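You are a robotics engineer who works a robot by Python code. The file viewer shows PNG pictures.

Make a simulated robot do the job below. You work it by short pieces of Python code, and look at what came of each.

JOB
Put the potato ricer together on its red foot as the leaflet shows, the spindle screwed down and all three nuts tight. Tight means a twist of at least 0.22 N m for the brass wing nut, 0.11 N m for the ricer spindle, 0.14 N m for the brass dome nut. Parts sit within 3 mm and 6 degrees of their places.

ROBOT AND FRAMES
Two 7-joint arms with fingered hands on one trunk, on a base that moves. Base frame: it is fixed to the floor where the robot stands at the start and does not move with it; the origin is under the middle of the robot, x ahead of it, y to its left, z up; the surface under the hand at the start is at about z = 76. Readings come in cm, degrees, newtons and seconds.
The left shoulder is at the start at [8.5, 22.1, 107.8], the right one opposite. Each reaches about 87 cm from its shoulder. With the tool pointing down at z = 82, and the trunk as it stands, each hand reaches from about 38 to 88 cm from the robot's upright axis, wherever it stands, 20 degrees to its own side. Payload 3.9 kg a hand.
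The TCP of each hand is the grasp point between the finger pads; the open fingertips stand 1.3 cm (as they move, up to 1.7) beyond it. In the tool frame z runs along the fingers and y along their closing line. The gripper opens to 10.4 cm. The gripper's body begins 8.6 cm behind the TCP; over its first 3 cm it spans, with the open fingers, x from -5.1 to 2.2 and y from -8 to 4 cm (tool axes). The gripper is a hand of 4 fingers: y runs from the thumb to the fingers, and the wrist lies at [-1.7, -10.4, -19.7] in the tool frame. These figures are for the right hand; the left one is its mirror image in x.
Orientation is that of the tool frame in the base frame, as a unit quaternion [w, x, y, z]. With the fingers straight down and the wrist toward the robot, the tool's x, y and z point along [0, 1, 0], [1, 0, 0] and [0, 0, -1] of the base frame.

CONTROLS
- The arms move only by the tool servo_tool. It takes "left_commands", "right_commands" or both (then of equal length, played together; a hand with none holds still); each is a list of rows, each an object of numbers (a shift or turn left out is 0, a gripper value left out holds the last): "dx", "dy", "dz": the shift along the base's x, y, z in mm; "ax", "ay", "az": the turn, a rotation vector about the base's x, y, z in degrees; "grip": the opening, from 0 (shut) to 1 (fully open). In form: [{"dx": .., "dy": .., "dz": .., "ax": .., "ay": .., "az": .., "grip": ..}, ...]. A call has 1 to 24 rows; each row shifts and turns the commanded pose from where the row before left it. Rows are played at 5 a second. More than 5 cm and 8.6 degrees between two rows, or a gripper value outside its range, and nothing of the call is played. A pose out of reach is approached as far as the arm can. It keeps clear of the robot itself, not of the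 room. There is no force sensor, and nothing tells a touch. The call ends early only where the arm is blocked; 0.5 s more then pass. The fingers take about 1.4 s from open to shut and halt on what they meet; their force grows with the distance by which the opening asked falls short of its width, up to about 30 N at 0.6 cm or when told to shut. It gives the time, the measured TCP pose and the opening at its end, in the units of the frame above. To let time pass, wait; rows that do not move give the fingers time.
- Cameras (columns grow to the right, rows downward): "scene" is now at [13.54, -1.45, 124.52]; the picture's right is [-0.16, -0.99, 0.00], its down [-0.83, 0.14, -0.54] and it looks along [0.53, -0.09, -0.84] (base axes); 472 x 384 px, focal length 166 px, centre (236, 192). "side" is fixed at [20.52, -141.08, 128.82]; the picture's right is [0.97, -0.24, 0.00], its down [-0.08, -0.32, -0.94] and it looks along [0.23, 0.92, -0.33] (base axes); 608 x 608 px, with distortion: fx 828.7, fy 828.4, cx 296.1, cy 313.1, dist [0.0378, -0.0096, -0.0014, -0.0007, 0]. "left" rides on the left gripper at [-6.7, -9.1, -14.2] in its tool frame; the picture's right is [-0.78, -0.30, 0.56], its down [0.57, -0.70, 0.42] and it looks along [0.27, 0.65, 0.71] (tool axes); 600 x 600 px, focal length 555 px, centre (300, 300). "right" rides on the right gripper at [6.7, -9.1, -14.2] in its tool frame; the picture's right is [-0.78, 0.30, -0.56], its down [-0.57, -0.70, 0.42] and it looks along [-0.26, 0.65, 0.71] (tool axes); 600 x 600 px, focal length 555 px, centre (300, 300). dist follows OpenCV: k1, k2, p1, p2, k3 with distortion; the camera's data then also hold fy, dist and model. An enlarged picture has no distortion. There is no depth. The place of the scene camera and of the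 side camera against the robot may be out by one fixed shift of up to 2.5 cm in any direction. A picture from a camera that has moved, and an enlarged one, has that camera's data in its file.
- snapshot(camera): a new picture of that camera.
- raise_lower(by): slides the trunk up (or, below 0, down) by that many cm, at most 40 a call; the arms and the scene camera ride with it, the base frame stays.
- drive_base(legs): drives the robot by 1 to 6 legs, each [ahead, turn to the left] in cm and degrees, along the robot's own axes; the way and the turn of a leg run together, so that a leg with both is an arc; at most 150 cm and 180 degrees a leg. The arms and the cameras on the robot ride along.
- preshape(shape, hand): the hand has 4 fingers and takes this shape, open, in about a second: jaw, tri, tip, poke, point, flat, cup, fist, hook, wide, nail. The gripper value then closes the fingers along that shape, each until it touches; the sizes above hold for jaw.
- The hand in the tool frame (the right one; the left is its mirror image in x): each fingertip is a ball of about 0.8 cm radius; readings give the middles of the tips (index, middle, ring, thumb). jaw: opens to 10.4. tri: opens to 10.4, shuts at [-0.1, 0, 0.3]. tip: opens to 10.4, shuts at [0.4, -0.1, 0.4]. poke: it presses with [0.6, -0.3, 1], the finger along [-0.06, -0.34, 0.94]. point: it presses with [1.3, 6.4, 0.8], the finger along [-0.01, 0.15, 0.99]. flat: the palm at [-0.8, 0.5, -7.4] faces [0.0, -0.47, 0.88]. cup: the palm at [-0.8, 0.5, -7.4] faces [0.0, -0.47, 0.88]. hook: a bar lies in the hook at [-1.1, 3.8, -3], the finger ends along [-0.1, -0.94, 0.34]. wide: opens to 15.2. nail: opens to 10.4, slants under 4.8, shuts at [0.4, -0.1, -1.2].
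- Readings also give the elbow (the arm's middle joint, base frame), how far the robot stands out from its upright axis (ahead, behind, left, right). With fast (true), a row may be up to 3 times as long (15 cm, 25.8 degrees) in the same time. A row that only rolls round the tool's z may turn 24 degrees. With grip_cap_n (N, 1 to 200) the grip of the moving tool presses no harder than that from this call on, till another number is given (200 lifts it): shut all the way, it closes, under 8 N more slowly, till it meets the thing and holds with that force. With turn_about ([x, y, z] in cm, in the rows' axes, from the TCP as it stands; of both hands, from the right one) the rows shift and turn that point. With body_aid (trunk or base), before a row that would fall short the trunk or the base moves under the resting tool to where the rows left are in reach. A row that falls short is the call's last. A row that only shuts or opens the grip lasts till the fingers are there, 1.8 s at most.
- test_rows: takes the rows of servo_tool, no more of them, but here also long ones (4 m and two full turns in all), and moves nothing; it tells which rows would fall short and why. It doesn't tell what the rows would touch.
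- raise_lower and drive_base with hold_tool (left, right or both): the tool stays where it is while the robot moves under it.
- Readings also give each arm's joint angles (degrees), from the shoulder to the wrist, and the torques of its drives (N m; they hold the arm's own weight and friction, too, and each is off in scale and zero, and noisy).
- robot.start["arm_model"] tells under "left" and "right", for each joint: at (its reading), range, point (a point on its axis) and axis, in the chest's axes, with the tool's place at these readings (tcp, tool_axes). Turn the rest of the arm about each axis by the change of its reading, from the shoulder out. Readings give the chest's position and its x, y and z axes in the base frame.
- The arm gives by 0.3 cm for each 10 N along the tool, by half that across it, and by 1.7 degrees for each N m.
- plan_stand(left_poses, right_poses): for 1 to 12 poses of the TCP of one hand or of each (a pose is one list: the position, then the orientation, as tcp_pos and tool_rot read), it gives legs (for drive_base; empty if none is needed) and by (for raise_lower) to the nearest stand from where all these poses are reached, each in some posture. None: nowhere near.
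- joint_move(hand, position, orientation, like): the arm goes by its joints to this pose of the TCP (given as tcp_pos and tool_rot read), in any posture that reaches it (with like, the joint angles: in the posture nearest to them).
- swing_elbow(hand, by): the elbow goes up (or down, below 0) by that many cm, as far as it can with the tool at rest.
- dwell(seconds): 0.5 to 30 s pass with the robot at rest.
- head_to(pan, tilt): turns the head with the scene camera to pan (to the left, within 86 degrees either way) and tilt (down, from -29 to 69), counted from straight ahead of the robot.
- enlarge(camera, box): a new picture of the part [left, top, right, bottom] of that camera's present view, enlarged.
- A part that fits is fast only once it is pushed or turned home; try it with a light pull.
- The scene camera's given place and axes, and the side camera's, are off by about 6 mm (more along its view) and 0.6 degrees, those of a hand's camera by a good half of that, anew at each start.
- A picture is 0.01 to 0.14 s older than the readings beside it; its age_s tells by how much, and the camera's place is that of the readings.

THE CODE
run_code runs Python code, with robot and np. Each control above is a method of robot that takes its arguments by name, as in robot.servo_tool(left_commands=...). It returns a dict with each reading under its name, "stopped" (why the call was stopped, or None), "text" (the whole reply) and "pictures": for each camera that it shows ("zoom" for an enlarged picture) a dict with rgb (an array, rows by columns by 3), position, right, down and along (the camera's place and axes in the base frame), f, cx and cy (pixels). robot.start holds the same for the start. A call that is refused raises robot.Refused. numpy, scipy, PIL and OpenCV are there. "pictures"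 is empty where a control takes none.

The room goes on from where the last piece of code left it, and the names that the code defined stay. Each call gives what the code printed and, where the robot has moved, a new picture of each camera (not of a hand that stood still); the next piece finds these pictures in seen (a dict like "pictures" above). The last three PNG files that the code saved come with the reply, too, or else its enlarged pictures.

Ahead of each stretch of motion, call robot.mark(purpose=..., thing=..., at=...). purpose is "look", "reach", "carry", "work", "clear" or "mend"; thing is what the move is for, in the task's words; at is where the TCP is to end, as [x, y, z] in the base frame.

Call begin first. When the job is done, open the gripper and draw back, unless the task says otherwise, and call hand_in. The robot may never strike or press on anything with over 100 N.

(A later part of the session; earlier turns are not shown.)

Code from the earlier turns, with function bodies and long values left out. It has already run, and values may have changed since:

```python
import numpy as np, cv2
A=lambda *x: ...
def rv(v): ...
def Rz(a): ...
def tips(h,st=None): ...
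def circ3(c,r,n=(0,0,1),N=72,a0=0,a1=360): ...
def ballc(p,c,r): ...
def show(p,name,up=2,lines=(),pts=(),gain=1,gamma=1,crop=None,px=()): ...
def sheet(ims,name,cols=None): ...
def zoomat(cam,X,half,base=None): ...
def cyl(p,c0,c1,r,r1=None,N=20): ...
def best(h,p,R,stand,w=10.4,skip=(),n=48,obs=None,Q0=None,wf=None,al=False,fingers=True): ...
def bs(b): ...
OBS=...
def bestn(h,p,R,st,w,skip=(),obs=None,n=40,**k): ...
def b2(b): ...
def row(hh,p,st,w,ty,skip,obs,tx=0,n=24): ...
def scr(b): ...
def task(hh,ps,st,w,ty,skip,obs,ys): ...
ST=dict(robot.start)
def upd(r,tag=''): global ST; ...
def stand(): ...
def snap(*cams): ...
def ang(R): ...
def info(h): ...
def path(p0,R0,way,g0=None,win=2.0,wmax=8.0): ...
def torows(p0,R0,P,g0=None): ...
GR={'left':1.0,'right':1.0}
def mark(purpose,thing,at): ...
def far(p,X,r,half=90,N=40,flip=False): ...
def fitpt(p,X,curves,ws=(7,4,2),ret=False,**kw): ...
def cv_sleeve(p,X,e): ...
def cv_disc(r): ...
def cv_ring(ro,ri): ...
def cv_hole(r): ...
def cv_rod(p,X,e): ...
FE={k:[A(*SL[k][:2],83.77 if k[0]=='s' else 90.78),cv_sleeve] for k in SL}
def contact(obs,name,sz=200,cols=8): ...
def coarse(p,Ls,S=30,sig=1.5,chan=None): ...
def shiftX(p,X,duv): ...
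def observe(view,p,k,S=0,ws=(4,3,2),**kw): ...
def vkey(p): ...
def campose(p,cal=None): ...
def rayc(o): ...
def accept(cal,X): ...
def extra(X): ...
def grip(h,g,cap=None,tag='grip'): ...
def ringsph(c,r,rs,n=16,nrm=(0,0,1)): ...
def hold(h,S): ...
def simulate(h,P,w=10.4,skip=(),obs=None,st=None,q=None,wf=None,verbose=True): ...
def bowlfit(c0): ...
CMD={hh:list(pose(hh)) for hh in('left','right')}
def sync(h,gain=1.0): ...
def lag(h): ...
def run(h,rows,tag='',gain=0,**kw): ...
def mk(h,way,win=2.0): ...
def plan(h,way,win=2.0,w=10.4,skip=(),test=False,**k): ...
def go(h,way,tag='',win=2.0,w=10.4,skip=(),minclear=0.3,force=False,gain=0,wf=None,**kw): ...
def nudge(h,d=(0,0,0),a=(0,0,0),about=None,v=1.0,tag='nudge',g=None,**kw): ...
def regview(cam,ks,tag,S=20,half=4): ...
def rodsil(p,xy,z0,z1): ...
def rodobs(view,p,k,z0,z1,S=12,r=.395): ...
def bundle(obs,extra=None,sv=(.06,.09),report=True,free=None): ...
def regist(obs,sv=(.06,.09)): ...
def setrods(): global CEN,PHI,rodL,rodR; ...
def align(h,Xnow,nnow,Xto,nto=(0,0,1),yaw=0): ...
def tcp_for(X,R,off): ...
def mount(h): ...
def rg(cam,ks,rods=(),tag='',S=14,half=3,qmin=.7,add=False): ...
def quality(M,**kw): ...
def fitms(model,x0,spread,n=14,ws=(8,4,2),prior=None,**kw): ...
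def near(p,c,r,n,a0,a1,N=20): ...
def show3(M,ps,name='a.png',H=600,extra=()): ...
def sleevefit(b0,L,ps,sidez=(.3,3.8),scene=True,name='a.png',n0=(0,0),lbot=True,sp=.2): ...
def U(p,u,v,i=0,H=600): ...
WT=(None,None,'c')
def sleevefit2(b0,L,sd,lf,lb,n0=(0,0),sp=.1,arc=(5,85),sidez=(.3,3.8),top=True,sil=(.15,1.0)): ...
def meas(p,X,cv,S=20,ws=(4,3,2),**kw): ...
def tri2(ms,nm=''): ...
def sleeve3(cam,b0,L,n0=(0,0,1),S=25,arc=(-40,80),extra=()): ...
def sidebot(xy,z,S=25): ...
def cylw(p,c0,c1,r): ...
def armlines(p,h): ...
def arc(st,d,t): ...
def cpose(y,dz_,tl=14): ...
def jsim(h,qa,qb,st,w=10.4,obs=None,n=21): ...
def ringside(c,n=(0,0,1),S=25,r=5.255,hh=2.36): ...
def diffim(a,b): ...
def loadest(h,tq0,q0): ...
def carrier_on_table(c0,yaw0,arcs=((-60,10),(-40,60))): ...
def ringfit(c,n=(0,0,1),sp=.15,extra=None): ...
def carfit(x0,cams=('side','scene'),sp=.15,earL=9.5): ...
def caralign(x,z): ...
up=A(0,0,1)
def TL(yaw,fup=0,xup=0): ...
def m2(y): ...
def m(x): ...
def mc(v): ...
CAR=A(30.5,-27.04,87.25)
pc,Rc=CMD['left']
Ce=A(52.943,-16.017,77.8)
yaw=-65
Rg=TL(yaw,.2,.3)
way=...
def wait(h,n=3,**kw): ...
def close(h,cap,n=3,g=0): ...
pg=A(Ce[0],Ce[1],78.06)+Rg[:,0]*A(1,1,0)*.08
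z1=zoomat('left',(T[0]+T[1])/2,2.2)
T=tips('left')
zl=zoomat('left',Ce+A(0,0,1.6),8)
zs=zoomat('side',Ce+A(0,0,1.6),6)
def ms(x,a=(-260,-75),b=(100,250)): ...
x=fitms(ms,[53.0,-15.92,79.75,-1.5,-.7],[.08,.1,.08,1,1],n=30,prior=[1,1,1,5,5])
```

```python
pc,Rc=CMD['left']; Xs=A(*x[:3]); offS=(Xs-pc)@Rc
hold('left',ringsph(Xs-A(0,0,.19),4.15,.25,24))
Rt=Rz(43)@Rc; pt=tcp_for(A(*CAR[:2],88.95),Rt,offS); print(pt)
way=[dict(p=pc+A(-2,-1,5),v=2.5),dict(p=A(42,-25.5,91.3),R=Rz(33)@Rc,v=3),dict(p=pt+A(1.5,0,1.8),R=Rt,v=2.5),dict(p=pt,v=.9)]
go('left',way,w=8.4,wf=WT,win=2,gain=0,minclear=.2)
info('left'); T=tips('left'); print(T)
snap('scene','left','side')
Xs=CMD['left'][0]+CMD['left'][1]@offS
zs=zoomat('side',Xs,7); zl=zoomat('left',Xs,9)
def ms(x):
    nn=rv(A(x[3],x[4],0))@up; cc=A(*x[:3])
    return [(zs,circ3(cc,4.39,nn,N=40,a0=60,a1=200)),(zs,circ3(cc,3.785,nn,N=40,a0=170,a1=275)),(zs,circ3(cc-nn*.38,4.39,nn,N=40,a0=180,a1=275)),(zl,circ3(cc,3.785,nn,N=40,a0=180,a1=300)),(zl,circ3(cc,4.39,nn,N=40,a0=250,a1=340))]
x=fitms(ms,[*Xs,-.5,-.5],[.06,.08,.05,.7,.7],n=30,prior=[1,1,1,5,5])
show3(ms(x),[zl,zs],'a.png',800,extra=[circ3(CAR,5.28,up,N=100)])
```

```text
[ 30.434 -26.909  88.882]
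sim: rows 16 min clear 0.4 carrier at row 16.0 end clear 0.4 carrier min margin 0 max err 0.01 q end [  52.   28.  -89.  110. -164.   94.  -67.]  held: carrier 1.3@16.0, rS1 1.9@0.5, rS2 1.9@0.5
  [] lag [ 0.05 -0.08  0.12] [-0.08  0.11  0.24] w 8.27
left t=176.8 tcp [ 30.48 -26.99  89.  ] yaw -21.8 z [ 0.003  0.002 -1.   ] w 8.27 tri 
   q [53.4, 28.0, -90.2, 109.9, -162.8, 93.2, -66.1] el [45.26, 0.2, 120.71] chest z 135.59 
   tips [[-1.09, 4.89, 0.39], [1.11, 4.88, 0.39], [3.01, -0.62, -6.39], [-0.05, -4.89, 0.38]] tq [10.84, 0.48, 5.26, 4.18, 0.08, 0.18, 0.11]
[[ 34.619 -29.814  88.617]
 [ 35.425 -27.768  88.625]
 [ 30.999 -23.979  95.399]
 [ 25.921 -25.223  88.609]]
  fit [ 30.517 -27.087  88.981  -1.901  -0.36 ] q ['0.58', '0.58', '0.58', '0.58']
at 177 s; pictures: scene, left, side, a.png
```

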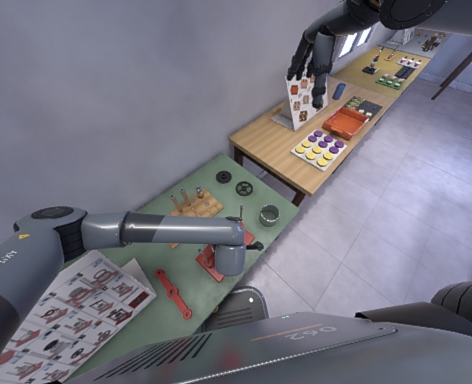

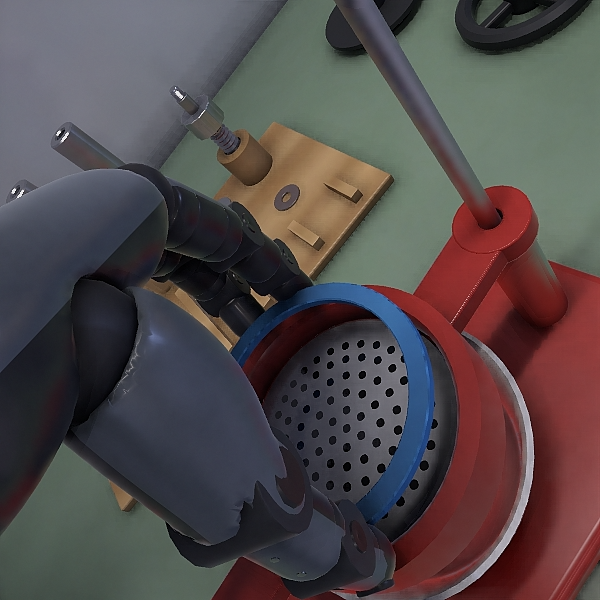

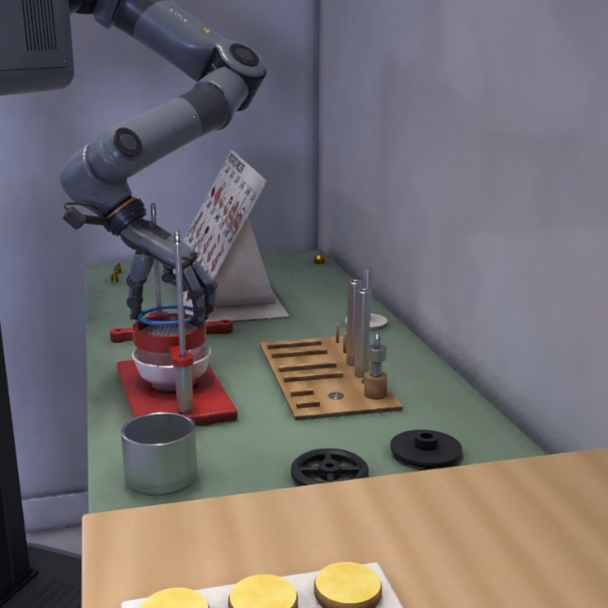

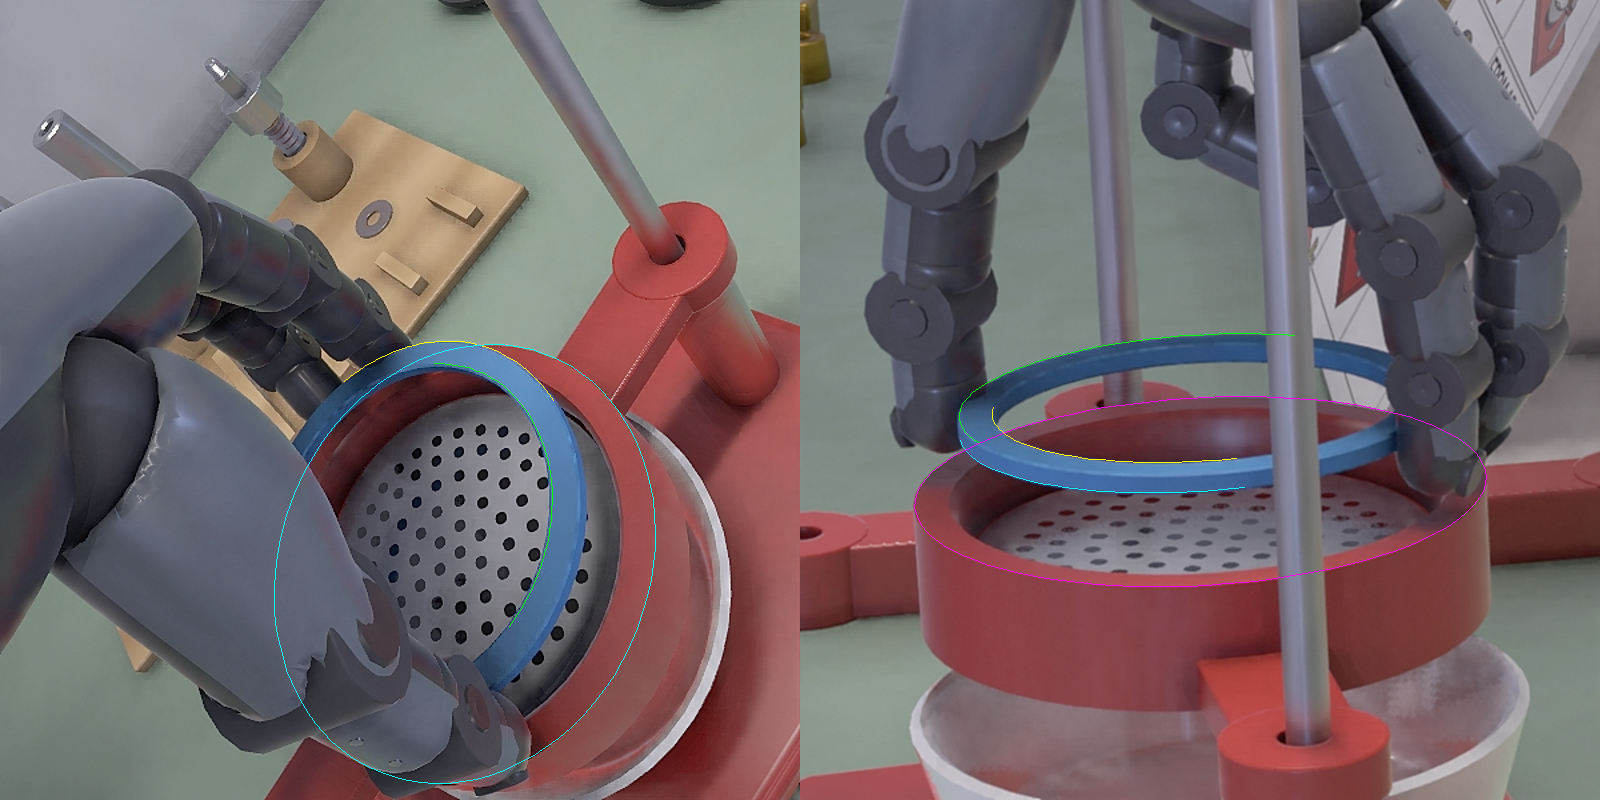

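```python
nudge('left',(0,.03,-.42),v=.25)
mark('clear','blue seal',[30.4,-26.9,92])
grip('left',.97)
hold('left',None)
snap('left','side')
zs=zoomat('side',CAR,7); zl=zoomat('left',CAR,9)
show3([],[zl,zs],'a.png',800,extra=[circ3(A(*CAR[:2],86.56),4.39,up,N=100),circ3(A(*CAR[:2],86.56),3.785,up,N=100)])
```

```text
[nudge] lag [ 0.18 -0.04  0.01] [-0.17  0.04  0.14] w 8.28
  [grip] lag [ 0.13 -0.02 -0.01] [-0.08  0.11  0.14] w 10.1
at 179 s; pictures: scene, left, side, a.png
```

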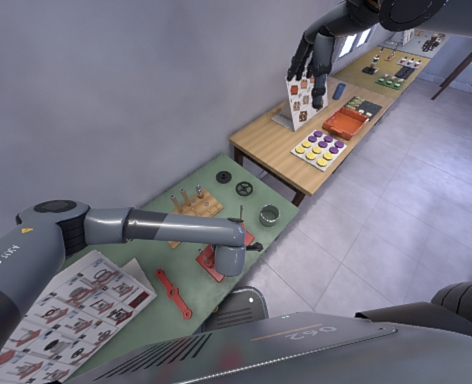

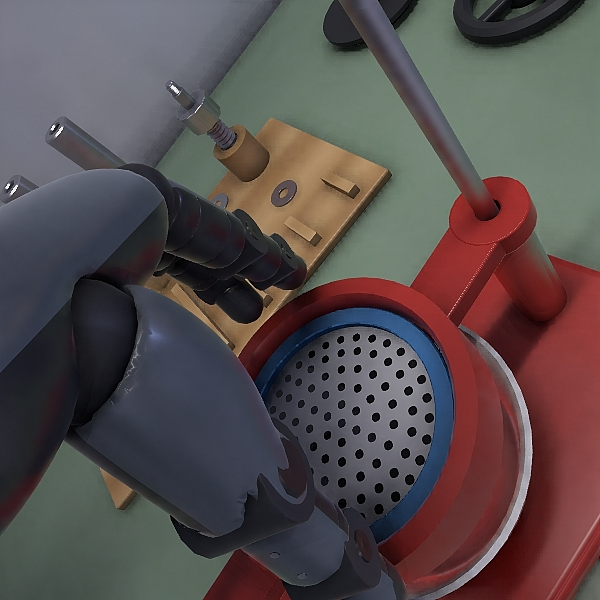

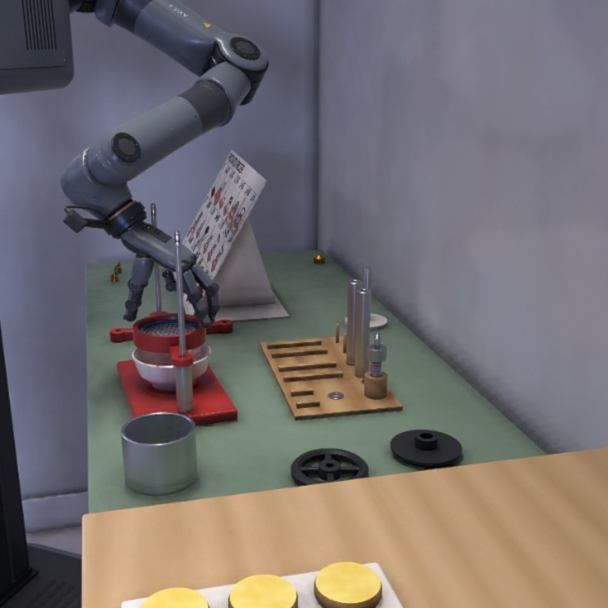

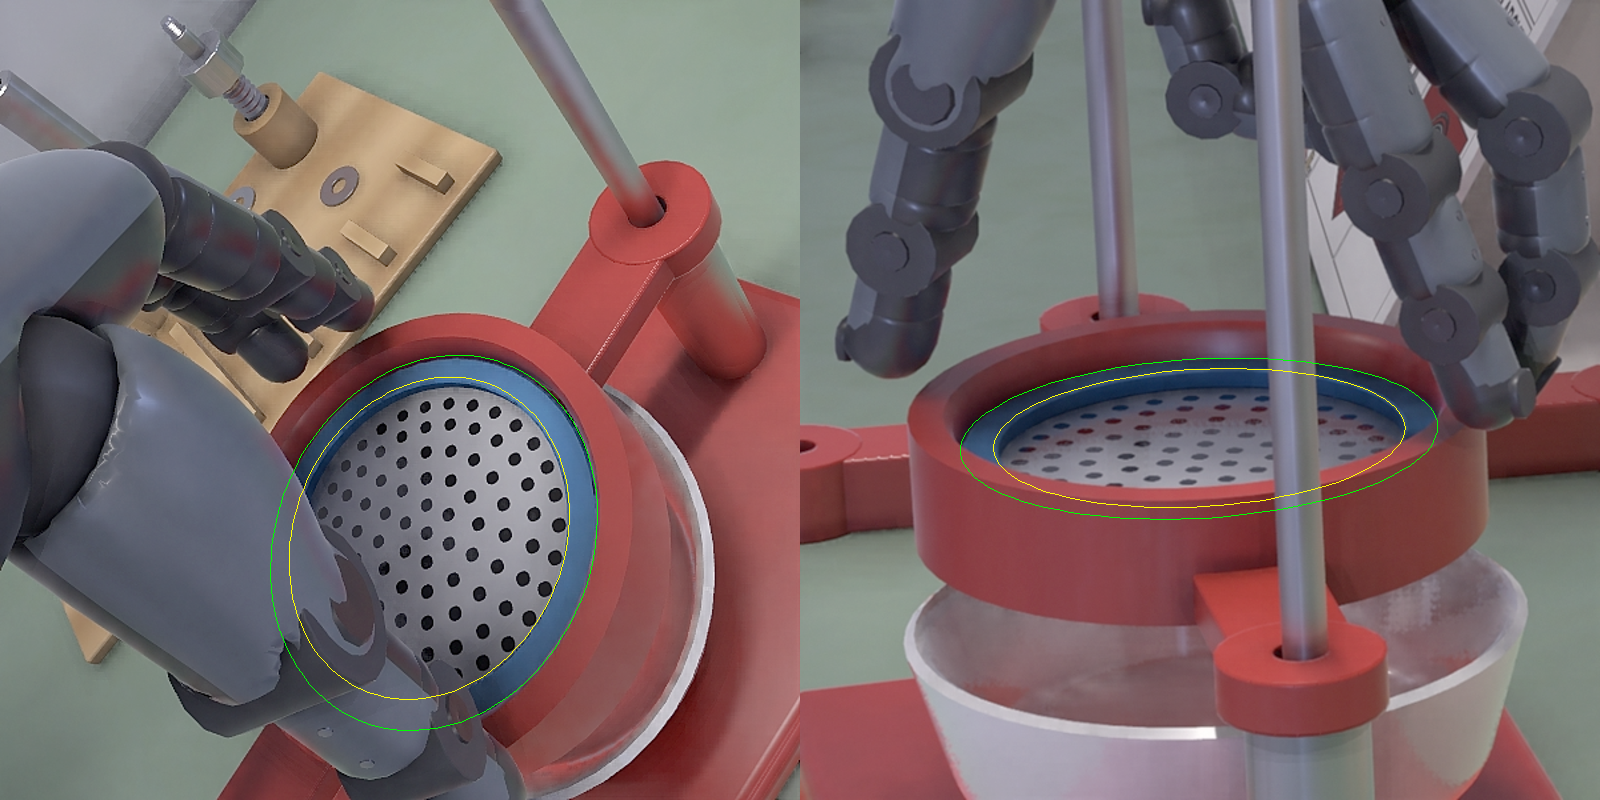

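```python
sync('right'); info('right')
st=stand()
OBS['carrier']=('c',CAR[0],CAR[1],84.88,87.25,5.28)
def tryp(h,name,p,yaws,st,w,skip=(),fup=0,wf=WT):
    out=[]
    for yw in yaws:
        r=best(h,A(*p),TL(yw,fup),st,w,skip,n=40,wf=wf,al=True)
        if r is None: out.append('%d:-'%yw); continue
        Q,c,kk,mg=r; s=''
        for nm,ok in(('+',Q[:,5]>0),('-',Q[:,5]<0)):
            if ok.any():
                sc=np.where(ok,np.minimum(c,4)+np.minimum(mg,25)/8,-99); i=sc.argmax(); s+=' J6%s c%.1f m%.0f'%(nm,c[i],mg[i])
        out.append('%d:%s'%(yw,s))
    print(h,name,' | '.join(out))
for z in(135.6,125):
    s_=(st[0],st[1],st[2],z); print('trunk',z)
    for h in('left','right'):
        tryp(h,'cup',(26.6,-51.4,80.7),(-90,-60,-30,0,30),s_,10.2,('cup',))
        tryp(h,'cupto',(30.5,-27,91.2),(-30,0,30),s_,10.2,('carrier',))
        tryp(h,'lid',(60.5,-53.5,78.3),(-90,-60,-30,0,30),s_,5,('lid',))
    tryp('left','plunger',(68.8,-3.6,85.5),(-60,-30,0,30),s_,4,('plunger',))
```

```text
right t=179.2 tcp [ 30.47 -53.76 133.91] yaw -35.6 z [ 0.002  0.001 -1.   ] w 10.38 jaw 
   q [85.4, 99.5, -60.3, 134.8, 86.0, -74.0, 60.6] el [-13.19, -54.01, 147.09] chest z 135.8 
   tips [[1.28, 5.85, 0.24], [-1.13, 6.02, 0.33], [-3.5, 5.99, -0.02], [-0.06, -5.98, 0.13]] tq [9.65, 2.99, 8.36, -4.17, -1.29, 0.4, 0.05]
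trunk 135.6
left cup -90: J6+ c0.0 m7 J6- c0.4 m17 | -60: J6+ c3.4 m2 J6- c3.5 m13 | -30:- | 0:- | 30:-
left cupto -30: J6+ c2.1 m25 J6- c2.1 m30 | 0: J6+ c4.1 m30 J6- c4.1 m16 | 30: J6+ c3.5 m20 J6- c3.5 m4
left lid -90:- | -60:- | -30:- | 0:- | 30:-
right cup -90: J6+ c2.4 m23 J6- c2.9 m33 | -60: J6+ c2.2 m2 J6- c2.2 m46 | -30: J6+ c3.5 m5 J6- c3.5 m45 | 0: J6+ c3.5 m30 J6- c3.5 m48 | 30: J6+ c3.5 m39 J6- c3.5 m50
right cupto -30: J6+ c2.7 m15 J6- c2.7 m25 | 0: J6+ c4.2 m3 J6- c4.2 m21 | 30: J6+ c3.1 m22 J6- c3.1 m23
right lid -90:- | -60:- | -30:- | 0:- | 30:-
left plunger -60: J6+ c2.4 m46 J6- c2.4 m56 | -30: J6+ c2.5 m31 J6- c2.5 m21 | 0: J6+ c3.4 m19 J6- c3.4 m20 | 30: J6+ c3.4 m36 J6- c3.4 m33
trunk 125
left cup -90: J6+ c0.5 m23 J6- c0.5 m30 | -60: J6+ c3.1 m16 J6- c3.3 m24 | -30: J6+ c3.4 m9 J6- c3.4 m14 | 0:- | 30:-
left cupto -30: J6+ c2.1 m19 J6- c2.1 m21 | 0: J6+ c4.1 m26 J6- c4.1 m8 | 30: J6+ c3.5 m26 J6- c-1.8 m2
left lid -90:- | -60:- | -30:- | 0:- | 30:-
right cup -90: J6+ c2.8 m31 J6- c2.9 m25 | -60: J6+ c2.2 m14 J6- c2.2 m31 | -30: J6+ c3.5 m16 J6- c3.5 m27 | 0: J6+ c3.5 m22 J6- c3.5 m26 | 30: J6+ c3.5 m55 J6- c3.5 m31
right cupto -30: J6+ c2.7 m11 J6- c2.4 m13 | 0: J6+ c4.2 m10 J6- c4.2 m4 | 30: J6+ c3.1 m18 J6- c3.0 m9
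right lid -90:- | -60:- | -30:- | 0:- | 30:-
left plunger -60: J6+ c2.4 m40 J6- c2.4 m38 | -30: J6+ c2.5 m31 J6- c2.4 m12 | 0: J6+ c3.4 m27 J6- c3.4 m20 | 30: J6+ c3.4 m30 J6- c3.4 m28
at 179 s; pictures: none, as the robot has not moved
```

```python
snap('scene','side')
ob=rg('scene',['wheel','b0','b2','lid','w2','l2'],tag='c5')
C0=A(26.5,-51.4,82.83)
zs=zoomat('side',C0-A(0,0,3),7); zc=zoomat('scene',C0,5)
def mcup(v):
    cc=A(*v[:3]); ro=v[3]; ri=v[4]; bot=A(v[0],v[1],76.03)
    return [(zs,near(zs,cc,ro,up,110,250)),(zs,near(zs,cc,ri,up,-70,70)),(zs,near(zs,bot,ro,up,-70,70))]+[(zs,L) for L in cyl(zs,bot+up*.5,cc-up*.5,ro,N=14)]+[(zc,near(zc,cc,ro,up,100,260)),(zc,near(zc,cc,ri,up,-80,80)),(zc,near(zc,bot,ro,up,-60,60))]
v=fitms(mcup,[*C0,4.43,4.02],[.1,.15,.05,.02,.02],n=24,prior=[1,1,.3,.1,.1]); CUP=v
show3(mcup(v),[zs,zc],'a.png',800)
```

```text
scene wheel [-0.09  0.03 -0.06] q0.9; b0 [-0.12  0.06 -0.  ] q1.0; b2 [-0.12  0.09 -0.03] q1.0; lid [-0.09  0.06 -0.09] q1.0; w2 [-0.1   0.06 -0.07] q1.0; l2 [-0.1  0.1 -0.1] q0.8;
  view scene [ 0.005 -0.033  0.038  0.062 -0.018  0.045] worst 1.5 sigma
  fit [ 26.623 -51.395  82.824   4.412   4.036] q ['0.60', '0.60', '0.60', '0.54']
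at 179 s; pictures: a.png
```

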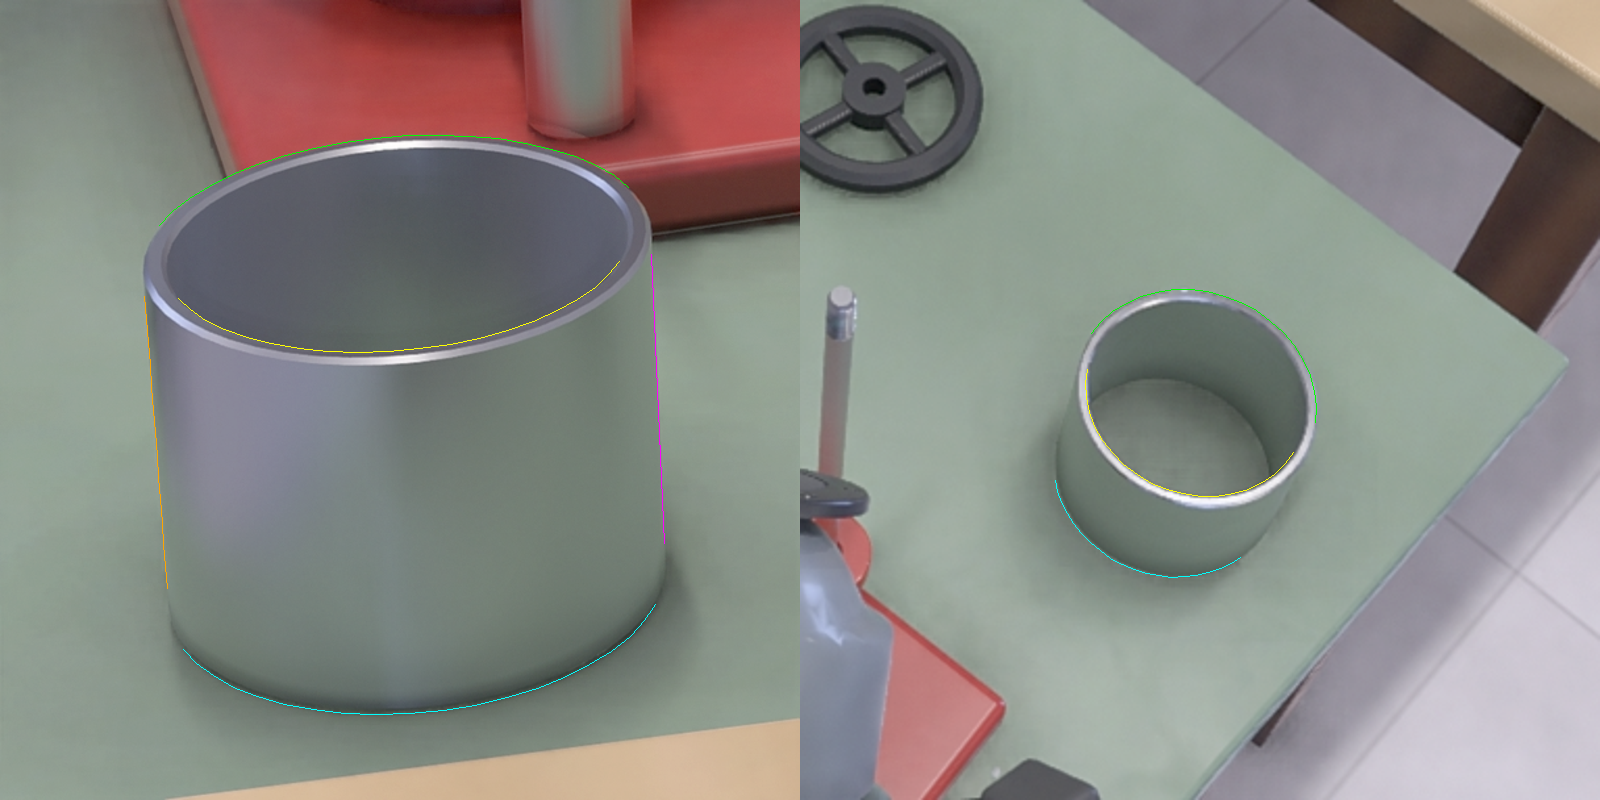

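```python
def go2(wL,wR,win=2.0,kL={},kR={},minclear=.3,dry=False,delayR=0,delayL=0,**kw):
    out={}
    for h,way,k in(('left',wL,kL),('right',wR,kR)):
        P,rows=mk(h,way,win); print(h,end=' '); Q,c,kk,E=simulate(h,P,**k)
        if c.min()<minclear or E.max()>.3:
            if not dry: raise RuntimeError('path not clear '+h)
        out[h]=rows
    out['right']=[dict(dx=0)]*delayR+out['right']; out['left']=[dict(dx=0)]*delayL+out['left']
    n=max(map(len,out.values()))
    for h in out: out[h]=out[h]+[dict(dx=0)]*(n-len(out[h]))
    t=robot.test_rows(left_commands=out['left'][:24],right_commands=out['right'][:24])['text'].split('\n')[0]; print(n,t)
    if dry: return
    if 'every row' not in t: raise RuntimeError(t)
    for i in range(0,n,24):
        r=upd(robot.servo_tool(left_commands=out['left'][i:i+24],right_commands=out['right'][i:i+24],**kw),'both')
        for h in out:
            for x in out[h][i:i+24]:
                if 'grip' in x: GR[h]=x['grip']
                CMD[h]=[CMD[h][0]+A(x.get('dx',0),x.get('dy',0),x.get('dz',0))/10,rv([x.get('ax',0),x.get('ay',0),x.get('az',0)])@CMD[h][1]]
        extra=[l for l in r['text'].split('\n') if l.split(':')[0] not in robot.start and 'joints allow' not in l]
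        if extra: print('NOTE',extra)
        if r.get('stopped') or extra: sync('left'); sync('right'); break
    for h in out: l=lag(h); print('  ',h,'lag',l[0].round(2),l[1].round(2),'w',ST[h+'_width'])
OBS['cup']=('c',CUP[0],CUP[1],76,82.83,4.42)
pc,Rc=CMD['left']; PL=FE['pl'][0]; print(PL,OBS['plunger'])
yL=10; RL=TL(yL,0,0); pL=A(PL[0],PL[1],85.3)
wL=[dict(p=pc+A(.5,0,2.5),v=1.5),dict(p=A(42,-25,95),R=TL(-12),v=3.5,g=.6),dict(p=A(58,-12,96),R=TL(0),v=3.5,g=.4),dict(p=pL+A(-1,-.5,8),R=RL,v=3.5),dict(p=pL+A(0,0,4),v=2)]
yR=0; RR=TL(yR,-18,0); uR=Rz(yR)@A(1,0,0); pR=A(CUP[0],CUP[1],81.7)+uR*4.32
wR=[dict(p=pR+A(0,-1,14),R=RR,v=3.2,g=.4),dict(p=pR+A(0,0,3.5),v=2.2)]
go2(wL,wR,kL=dict(w=7,wf=WT,skip=('carrier',)),kR=dict(w=4.2),dry=True)
# right: onward
way=wR+[dict(p=pR,v=1),dict(p=pR+A(0,0,3)),dict(p=A(42.5,-44,94),R=TL(-5,-18)),dict(p=A(42.5,-30,95)),dict(p=A(35.5,-27.3,95)),dict(p=A(34.8,-27.4,92.2))]
rows,out=plan('right',way,w=2,skip=('cup',)); print(out[0][::3].round())
```

```text
[68.8   -3.643 76.959] ('c', 69, -3.6, 76, 87, 0.8)
left sim: rows 19 min clear 1.8 rodL at row 3.5 end clear 2.5 wall min margin 3 max err 0.01 q end [  53.   74.  -86.   90. -141.   53.  -77.] 
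right sim: rows 19 min clear 2.0 cup at row 19.0 end clear 2.0 cup min margin 7 max err 0.00 q end [ 49.  60. -90.  99.  52. -37.  32.] 
19 every row is in reach
sim: rows 34 min clear 2.7 rodR at row 24.5 end clear 3.2 carrier min margin 7 max err 0.01 q end [ 54.  41. -92. 118.  33. -66.  70.] 
[[ 84. 100. -61. 135.  85. -73.  60.]
 [ 76.  99. -67. 137.  78. -63.  55.]
 [ 68.  93. -74. 134.  70. -56.  48.]
 [ 62.  84. -80. 126.  64. -50.  40.]
 [ 58.  73. -86. 115.  62. -45.  30.]
 [ 53.  66. -89. 106.  56. -40.  30.]
 [ 49.  59. -90.  98.  51. -36.  31.]
 [ 48.  58. -90.  96.  51. -36.  32.]
 [ 56.  53. -87. 100.  54. -47.  39.]
 [ 60.  44. -85. 102.  52. -57.  50.]
 [ 59.  39. -87. 112.  43. -66.  64.]
 [ 54.  41. -92. 118.  33. -66.  70.]]
at 179 s; pictures: scene, side
```

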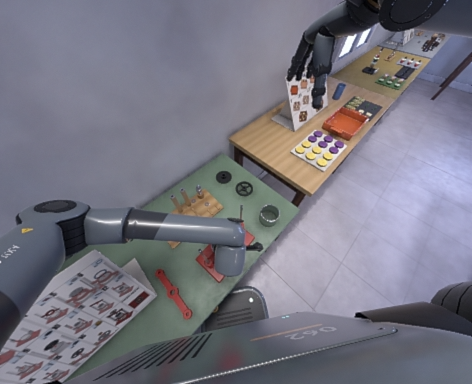

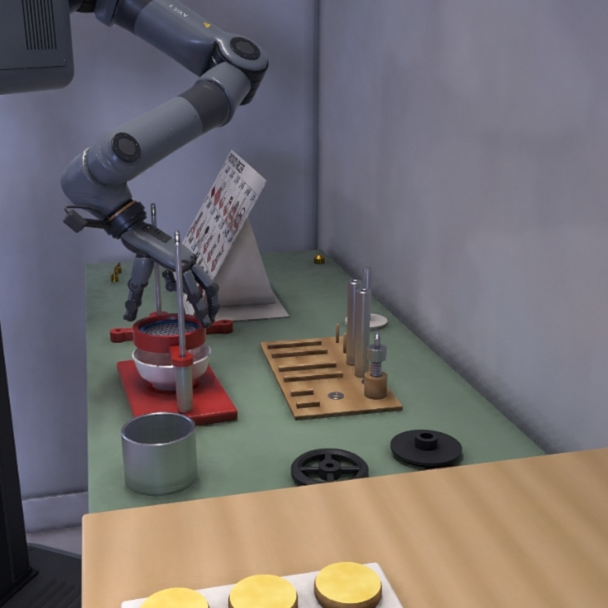

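```python
mark('reach','steel cylinder',list(pR))
go2(wL,wR,kL=dict(w=7,wf=WT,skip=('carrier',)),kR=dict(w=4.2))
info('left'); info('right'); TRt=tips('right'); print(TRt)
snap('scene','left','right','side')
zs=zoomat('side',A(CUP[0]+2,CUP[1],83),7); zr=zoomat('right',A(CUP[0]+2,CUP[1],82),8)
show3([(q,ballc(q,t,.78)) for q in(zr,zs) for t in TRt],[zr,zs],'a.png',800,extra=[circ3(A(*CUP[:3]),4.42,up,N=100)])
```

```text
left sim: rows 19 min clear 1.8 rodL at row 3.5 end clear 2.5 wall min margin 3 max err 0.01 q end [  53.   74.  -86.   90. -141.   53.  -77.] 
right sim: rows 19 min clear 2.0 cup at row 19.0 end clear 2.0 cup min margin 7 max err 0.00 q end [ 49.  60. -90.  99.  52. -37.  32.] 
19 every row is in reach
   left lag [ 0.01 -0.06 -0.25] [ 0.09 -0.07  0.14] w 4.21
   right lag [-0.09  0.16  0.07] [-0.17  0.22 -0.05] w 4.03
left t=183.3 tcp [68.81 -3.7  89.05] yaw 10.1 z [ 0.001  0.002 -1.   ] w 4.21 tri 
   q [60.3, 73.3, -95.5, 89.7, -139.4, 51.4, -73.3] el [49.31, 17.63, 133.78] chest z 135.33 
   tips [[-0.92, 2.95, 0.46], [1.14, 2.92, 0.35], [3.03, -0.69, -5.43], [0.0, -2.94, 0.25]] tq [12.94, 7.69, 5.44, -0.5, -0.14, 0.18, 0.2]
right t=183.3 tcp [ 30.85 -51.24  85.27] yaw -0.1 z [-0.313 -0.003 -0.95 ] w 4.03 jaw 
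   q [49.3, 60.5, -89.1, 100.3, 51.8, -38.2, 31.6] el [-2.09, -55.69, 126.78] chest z 135.33 
   tips [[0.94, 2.92, 0.4], [-1.18, 2.92, 0.37], [-3.21, 2.9, 0.01], [0.0, -2.85, 0.29]] tq [13.11, 6.45, 8.49, 1.93, -0.87, 0.42, 0.08]
[[ 33.499 -50.306  83.974]
 [ 33.507 -52.426  84.009]
 [ 33.598 -54.455  84.364]
 [ 28.052 -51.235  85.886]]
at 183 s; pictures: scene, right, left, side, a.png
```

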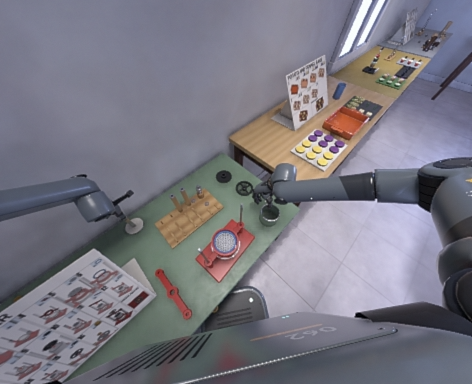

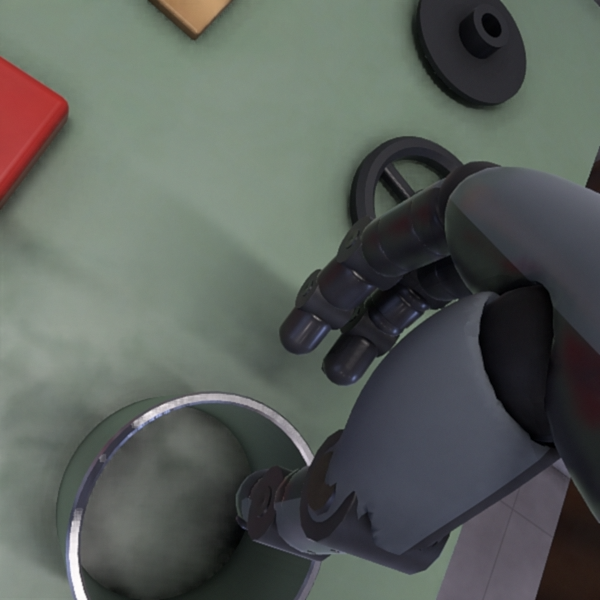

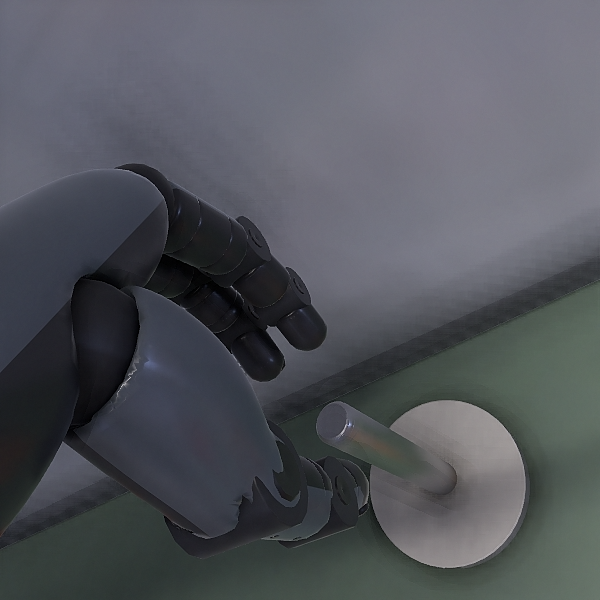

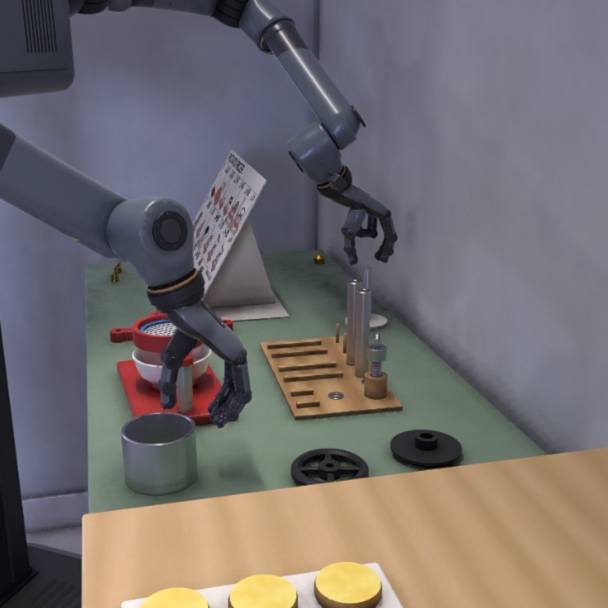

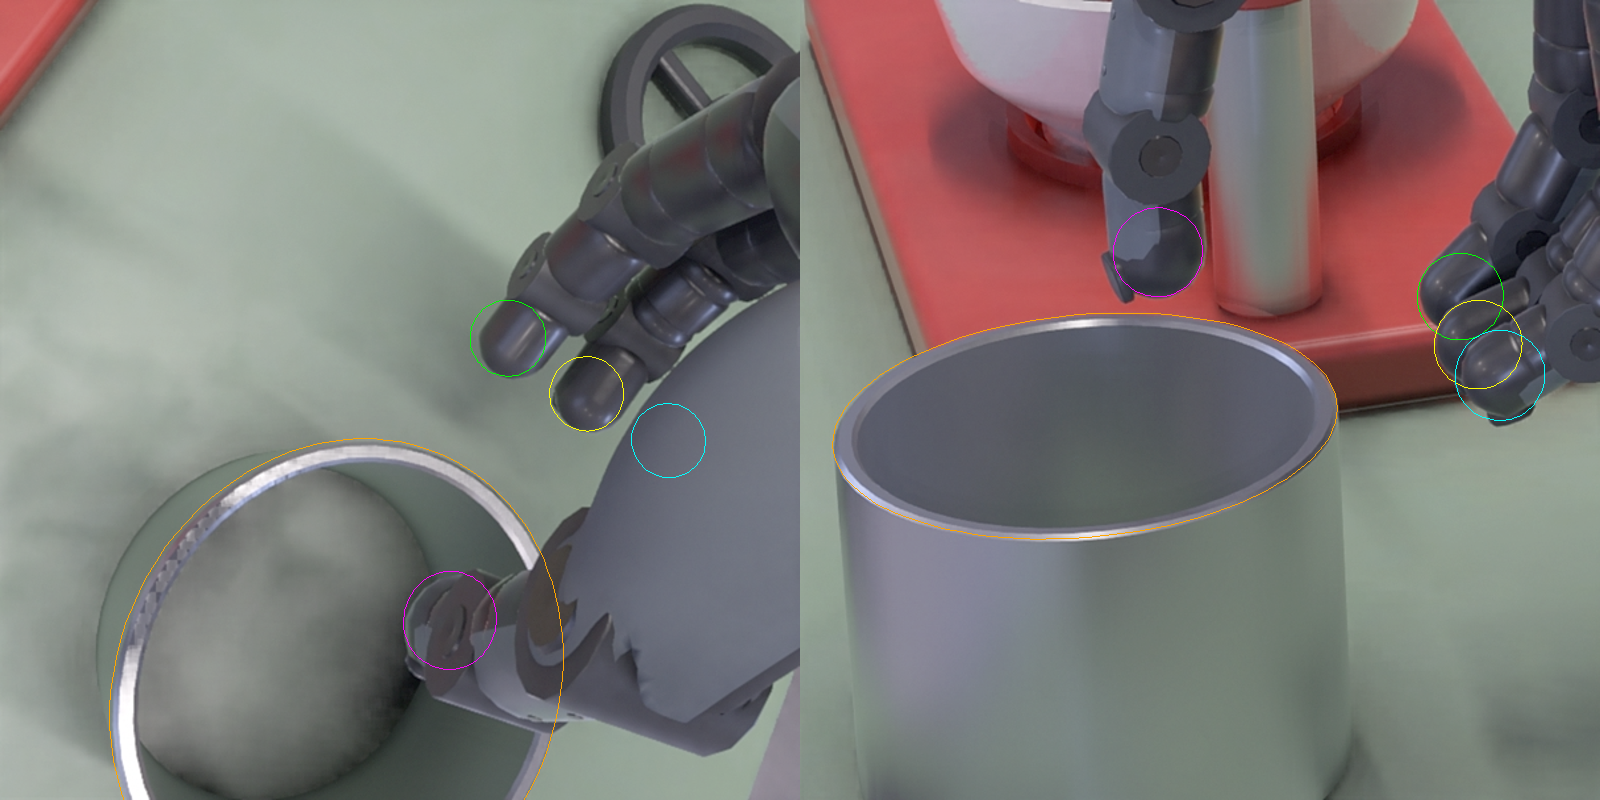

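```python
ob=rg('right',['wheel','lid'],tag='r1',add=True)
go('right',[dict(p=pR+A(0,0,1),v=1.5),dict(p=pR,v=.6)],w=4.2,skip=('cup',),win=0)
close('right',30,n=4)
info('right'); TRt=tips('right'); print(TRt)
snap('right','side')
zs=zoomat('side',A(CUP[0]+1,CUP[1],81),7); zr=zoomat('right',A(CUP[0]+2,CUP[1],82),8)
show3([],[zr,zs],'a.png',800,extra=[circ3(A(*CUP[:3]),4.42,up,N=100),circ3(A(*CUP[:2],76.03),4.42,up,N=100)])
```

```text
right wheel [0.08 0.04 0.05] q0.1; lid [-0.01  0.02 -0.02] q0.6;
sim: rows 4 min clear 3.6 table at row 4.0 end clear 3.6 table min margin 45 max err 0.01 q end [ 47.  56. -90.  94.  50. -35.  31.] 
  [] lag [-0.03  0.13  0.13] [-0.19  0.23 -0.13] w 4.03
  [close] lag [-0.02  0.13  0.09] [-0.19  0.07 -0.13] w 0.0
right t=187.3 tcp [ 30.92 -51.27  81.79] yaw -0.2 z [-0.31  -0.002 -0.951] w 0.0 jaw 
   q [46.8, 55.8, -90.3, 93.2, 49.7, -34.6, 31.5] el [-0.97, -55.12, 124.92] chest z 135.7 
   tips [[0.66, 0.73, 0.35], [-1.09, 0.64, 0.37], [-3.02, 0.21, 0.08], [-0.04, -0.57, 0.22]] tq [14.5, 6.25, 8.39, 1.91, -0.79, 0.37, 0.05]
[[ 31.507 -50.613  81.229]
 [ 31.411 -52.363  81.243]
 [ 31.088 -54.291  81.659]
 [ 30.31  -51.309  81.758]]
at 187 s; pictures: scene, right, side, a.png
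```

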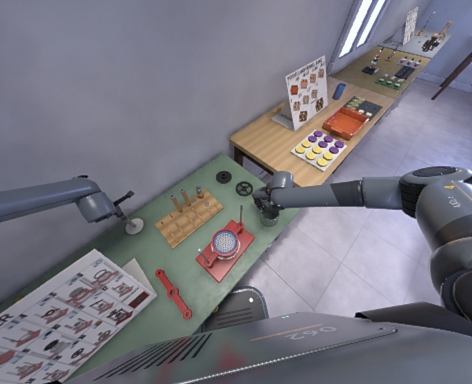

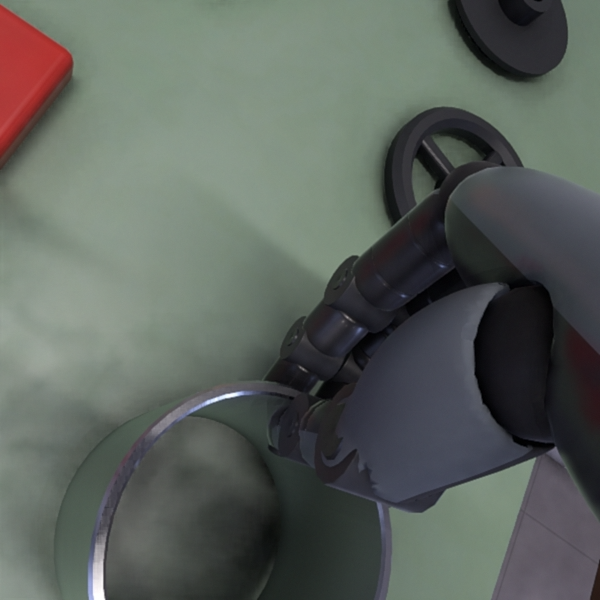

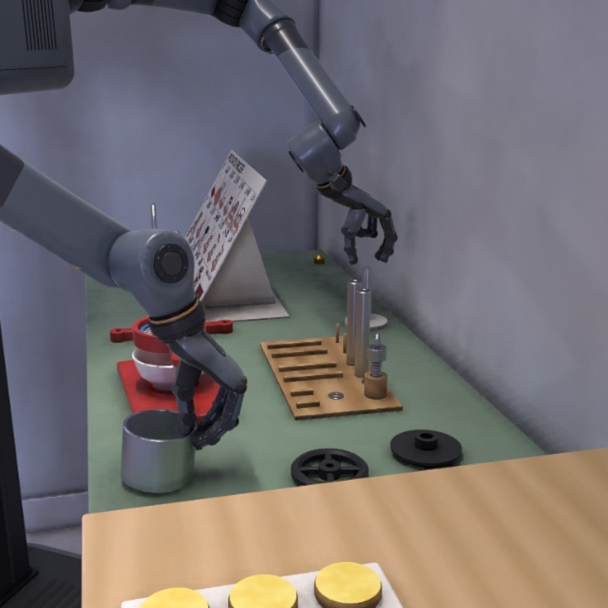

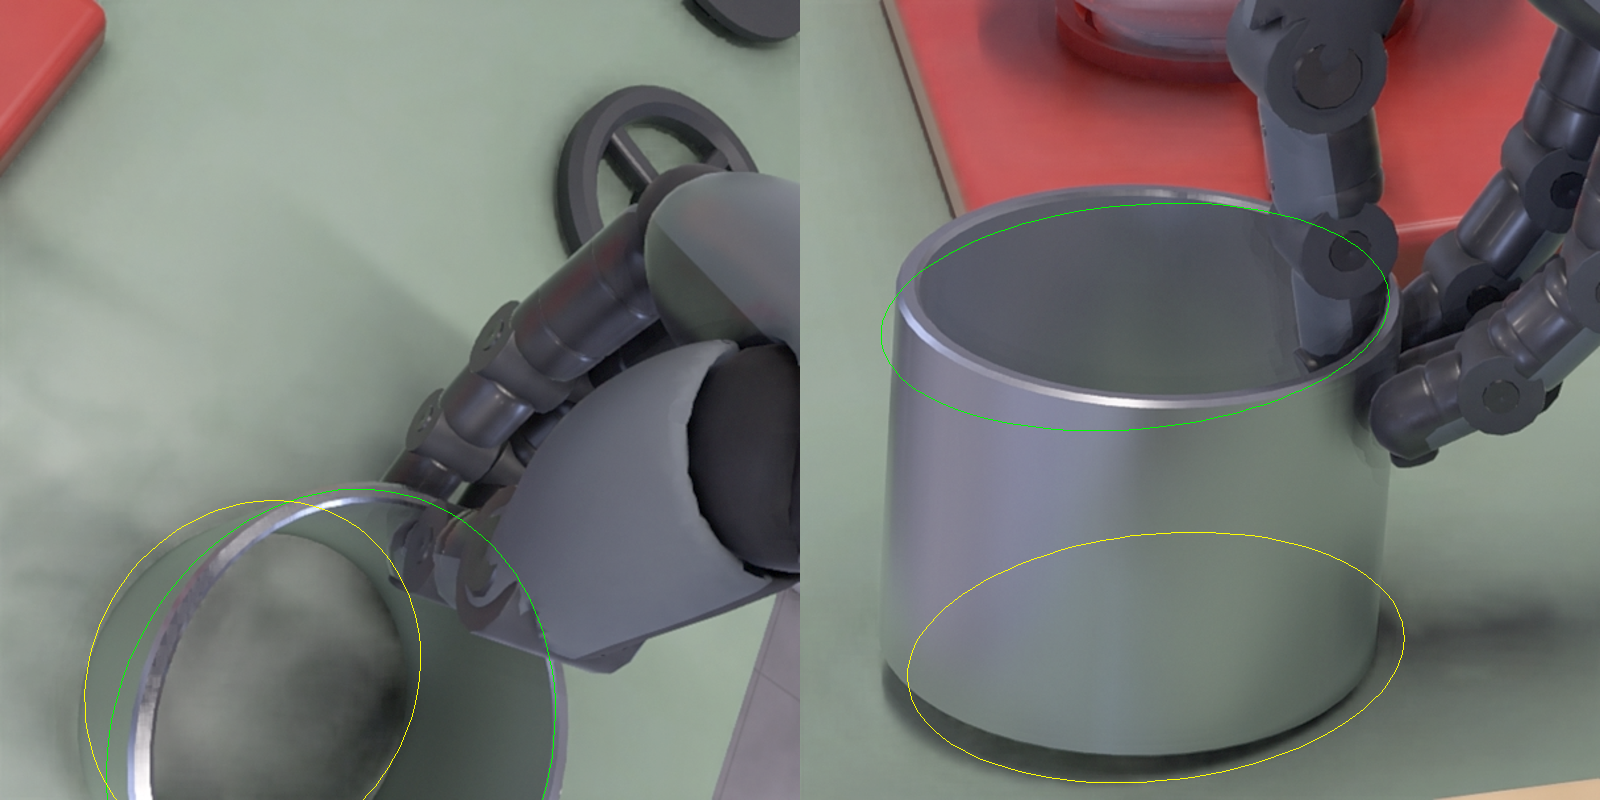

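```python
mark('carry','steel cylinder',[34.8,-27,92.2])
OBS.pop('cup',None)
nudge('right',(0,0,3.6),a=(0,-6.5,0),v=1.2)
info('right')
snap('scene','right','side')
def cupfit(x0,cams=('side','scene'),sp=.15,sa=1.5,n=24,vis=None):
    c0=A(*x0[:3]); zs=zoomat('side',c0-A(0,0,3),7); zc=zoomat('scene',c0,5); zr=zoomat('right',c0,8)
    def m(v):
        nn=rv(A(v[3],v[4],0))@up; cc=A(*v[:3]); bot=cc-nn*6.8; ro=4.412; ri=4.036
        M=[(zs,near(zs,cc,ro,nn,190,260)),(zs,near(zs,cc,ri,nn,-70,30)),(zs,near(zs,bot,ro,nn,-70,70))]+[(zs,L) for L in cyl(zs,bot+nn*.5,cc-nn*3,ro,N=14)]
        if 'scene' in cams: M+=[(zc,near(zc,cc,ri,nn,-80,60)),(zc,near(zc,bot,ro,nn,-60,60))]
        return M
    x=fitms(m,x0,[sp,sp,sp,sa,sa],n=n,prior=[1,1,1,10,10])
    print('bottom',A(*x[:3])-rv(A(x[3],x[4],0))@up*6.8)
    return x,m(x),[zs,zc,zr]
x,M,ps=cupfit([26.65,-51.3,86.45,0,0])
show3(M,ps[:2],'a.png',800)
```

```text
[nudge] lag [0.08 0.09 0.24] [-0.09 -0.22 -0.07] w 0.0
right t=188.4 tcp [ 31.02 -51.31  85.54] yaw -0.1 z [-0.196 -0.001 -0.981] w 0.0 jaw 
   q [43.6, 63.1, -86.3, 101.9, 42.0, -31.3, 36.2] el [-4.39, -55.49, 126.64] chest z 135.7 
   tips [[0.72, 0.73, 0.3], [-1.09, 0.64, 0.37], [-3.02, 0.21, 0.08], [-0.04, -0.57, 0.22]] tq [13.82, 6.24, 8.59, 2.23, -0.8, 0.52, 0.0]
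  fit [ 26.813 -51.408  86.328  -1.623   0.667] q ['0.48', '0.48', '0.48', '0.44']
bottom [ 26.734 -51.6    79.531]
at 188 s; pictures: scene, right, side, a.png
```

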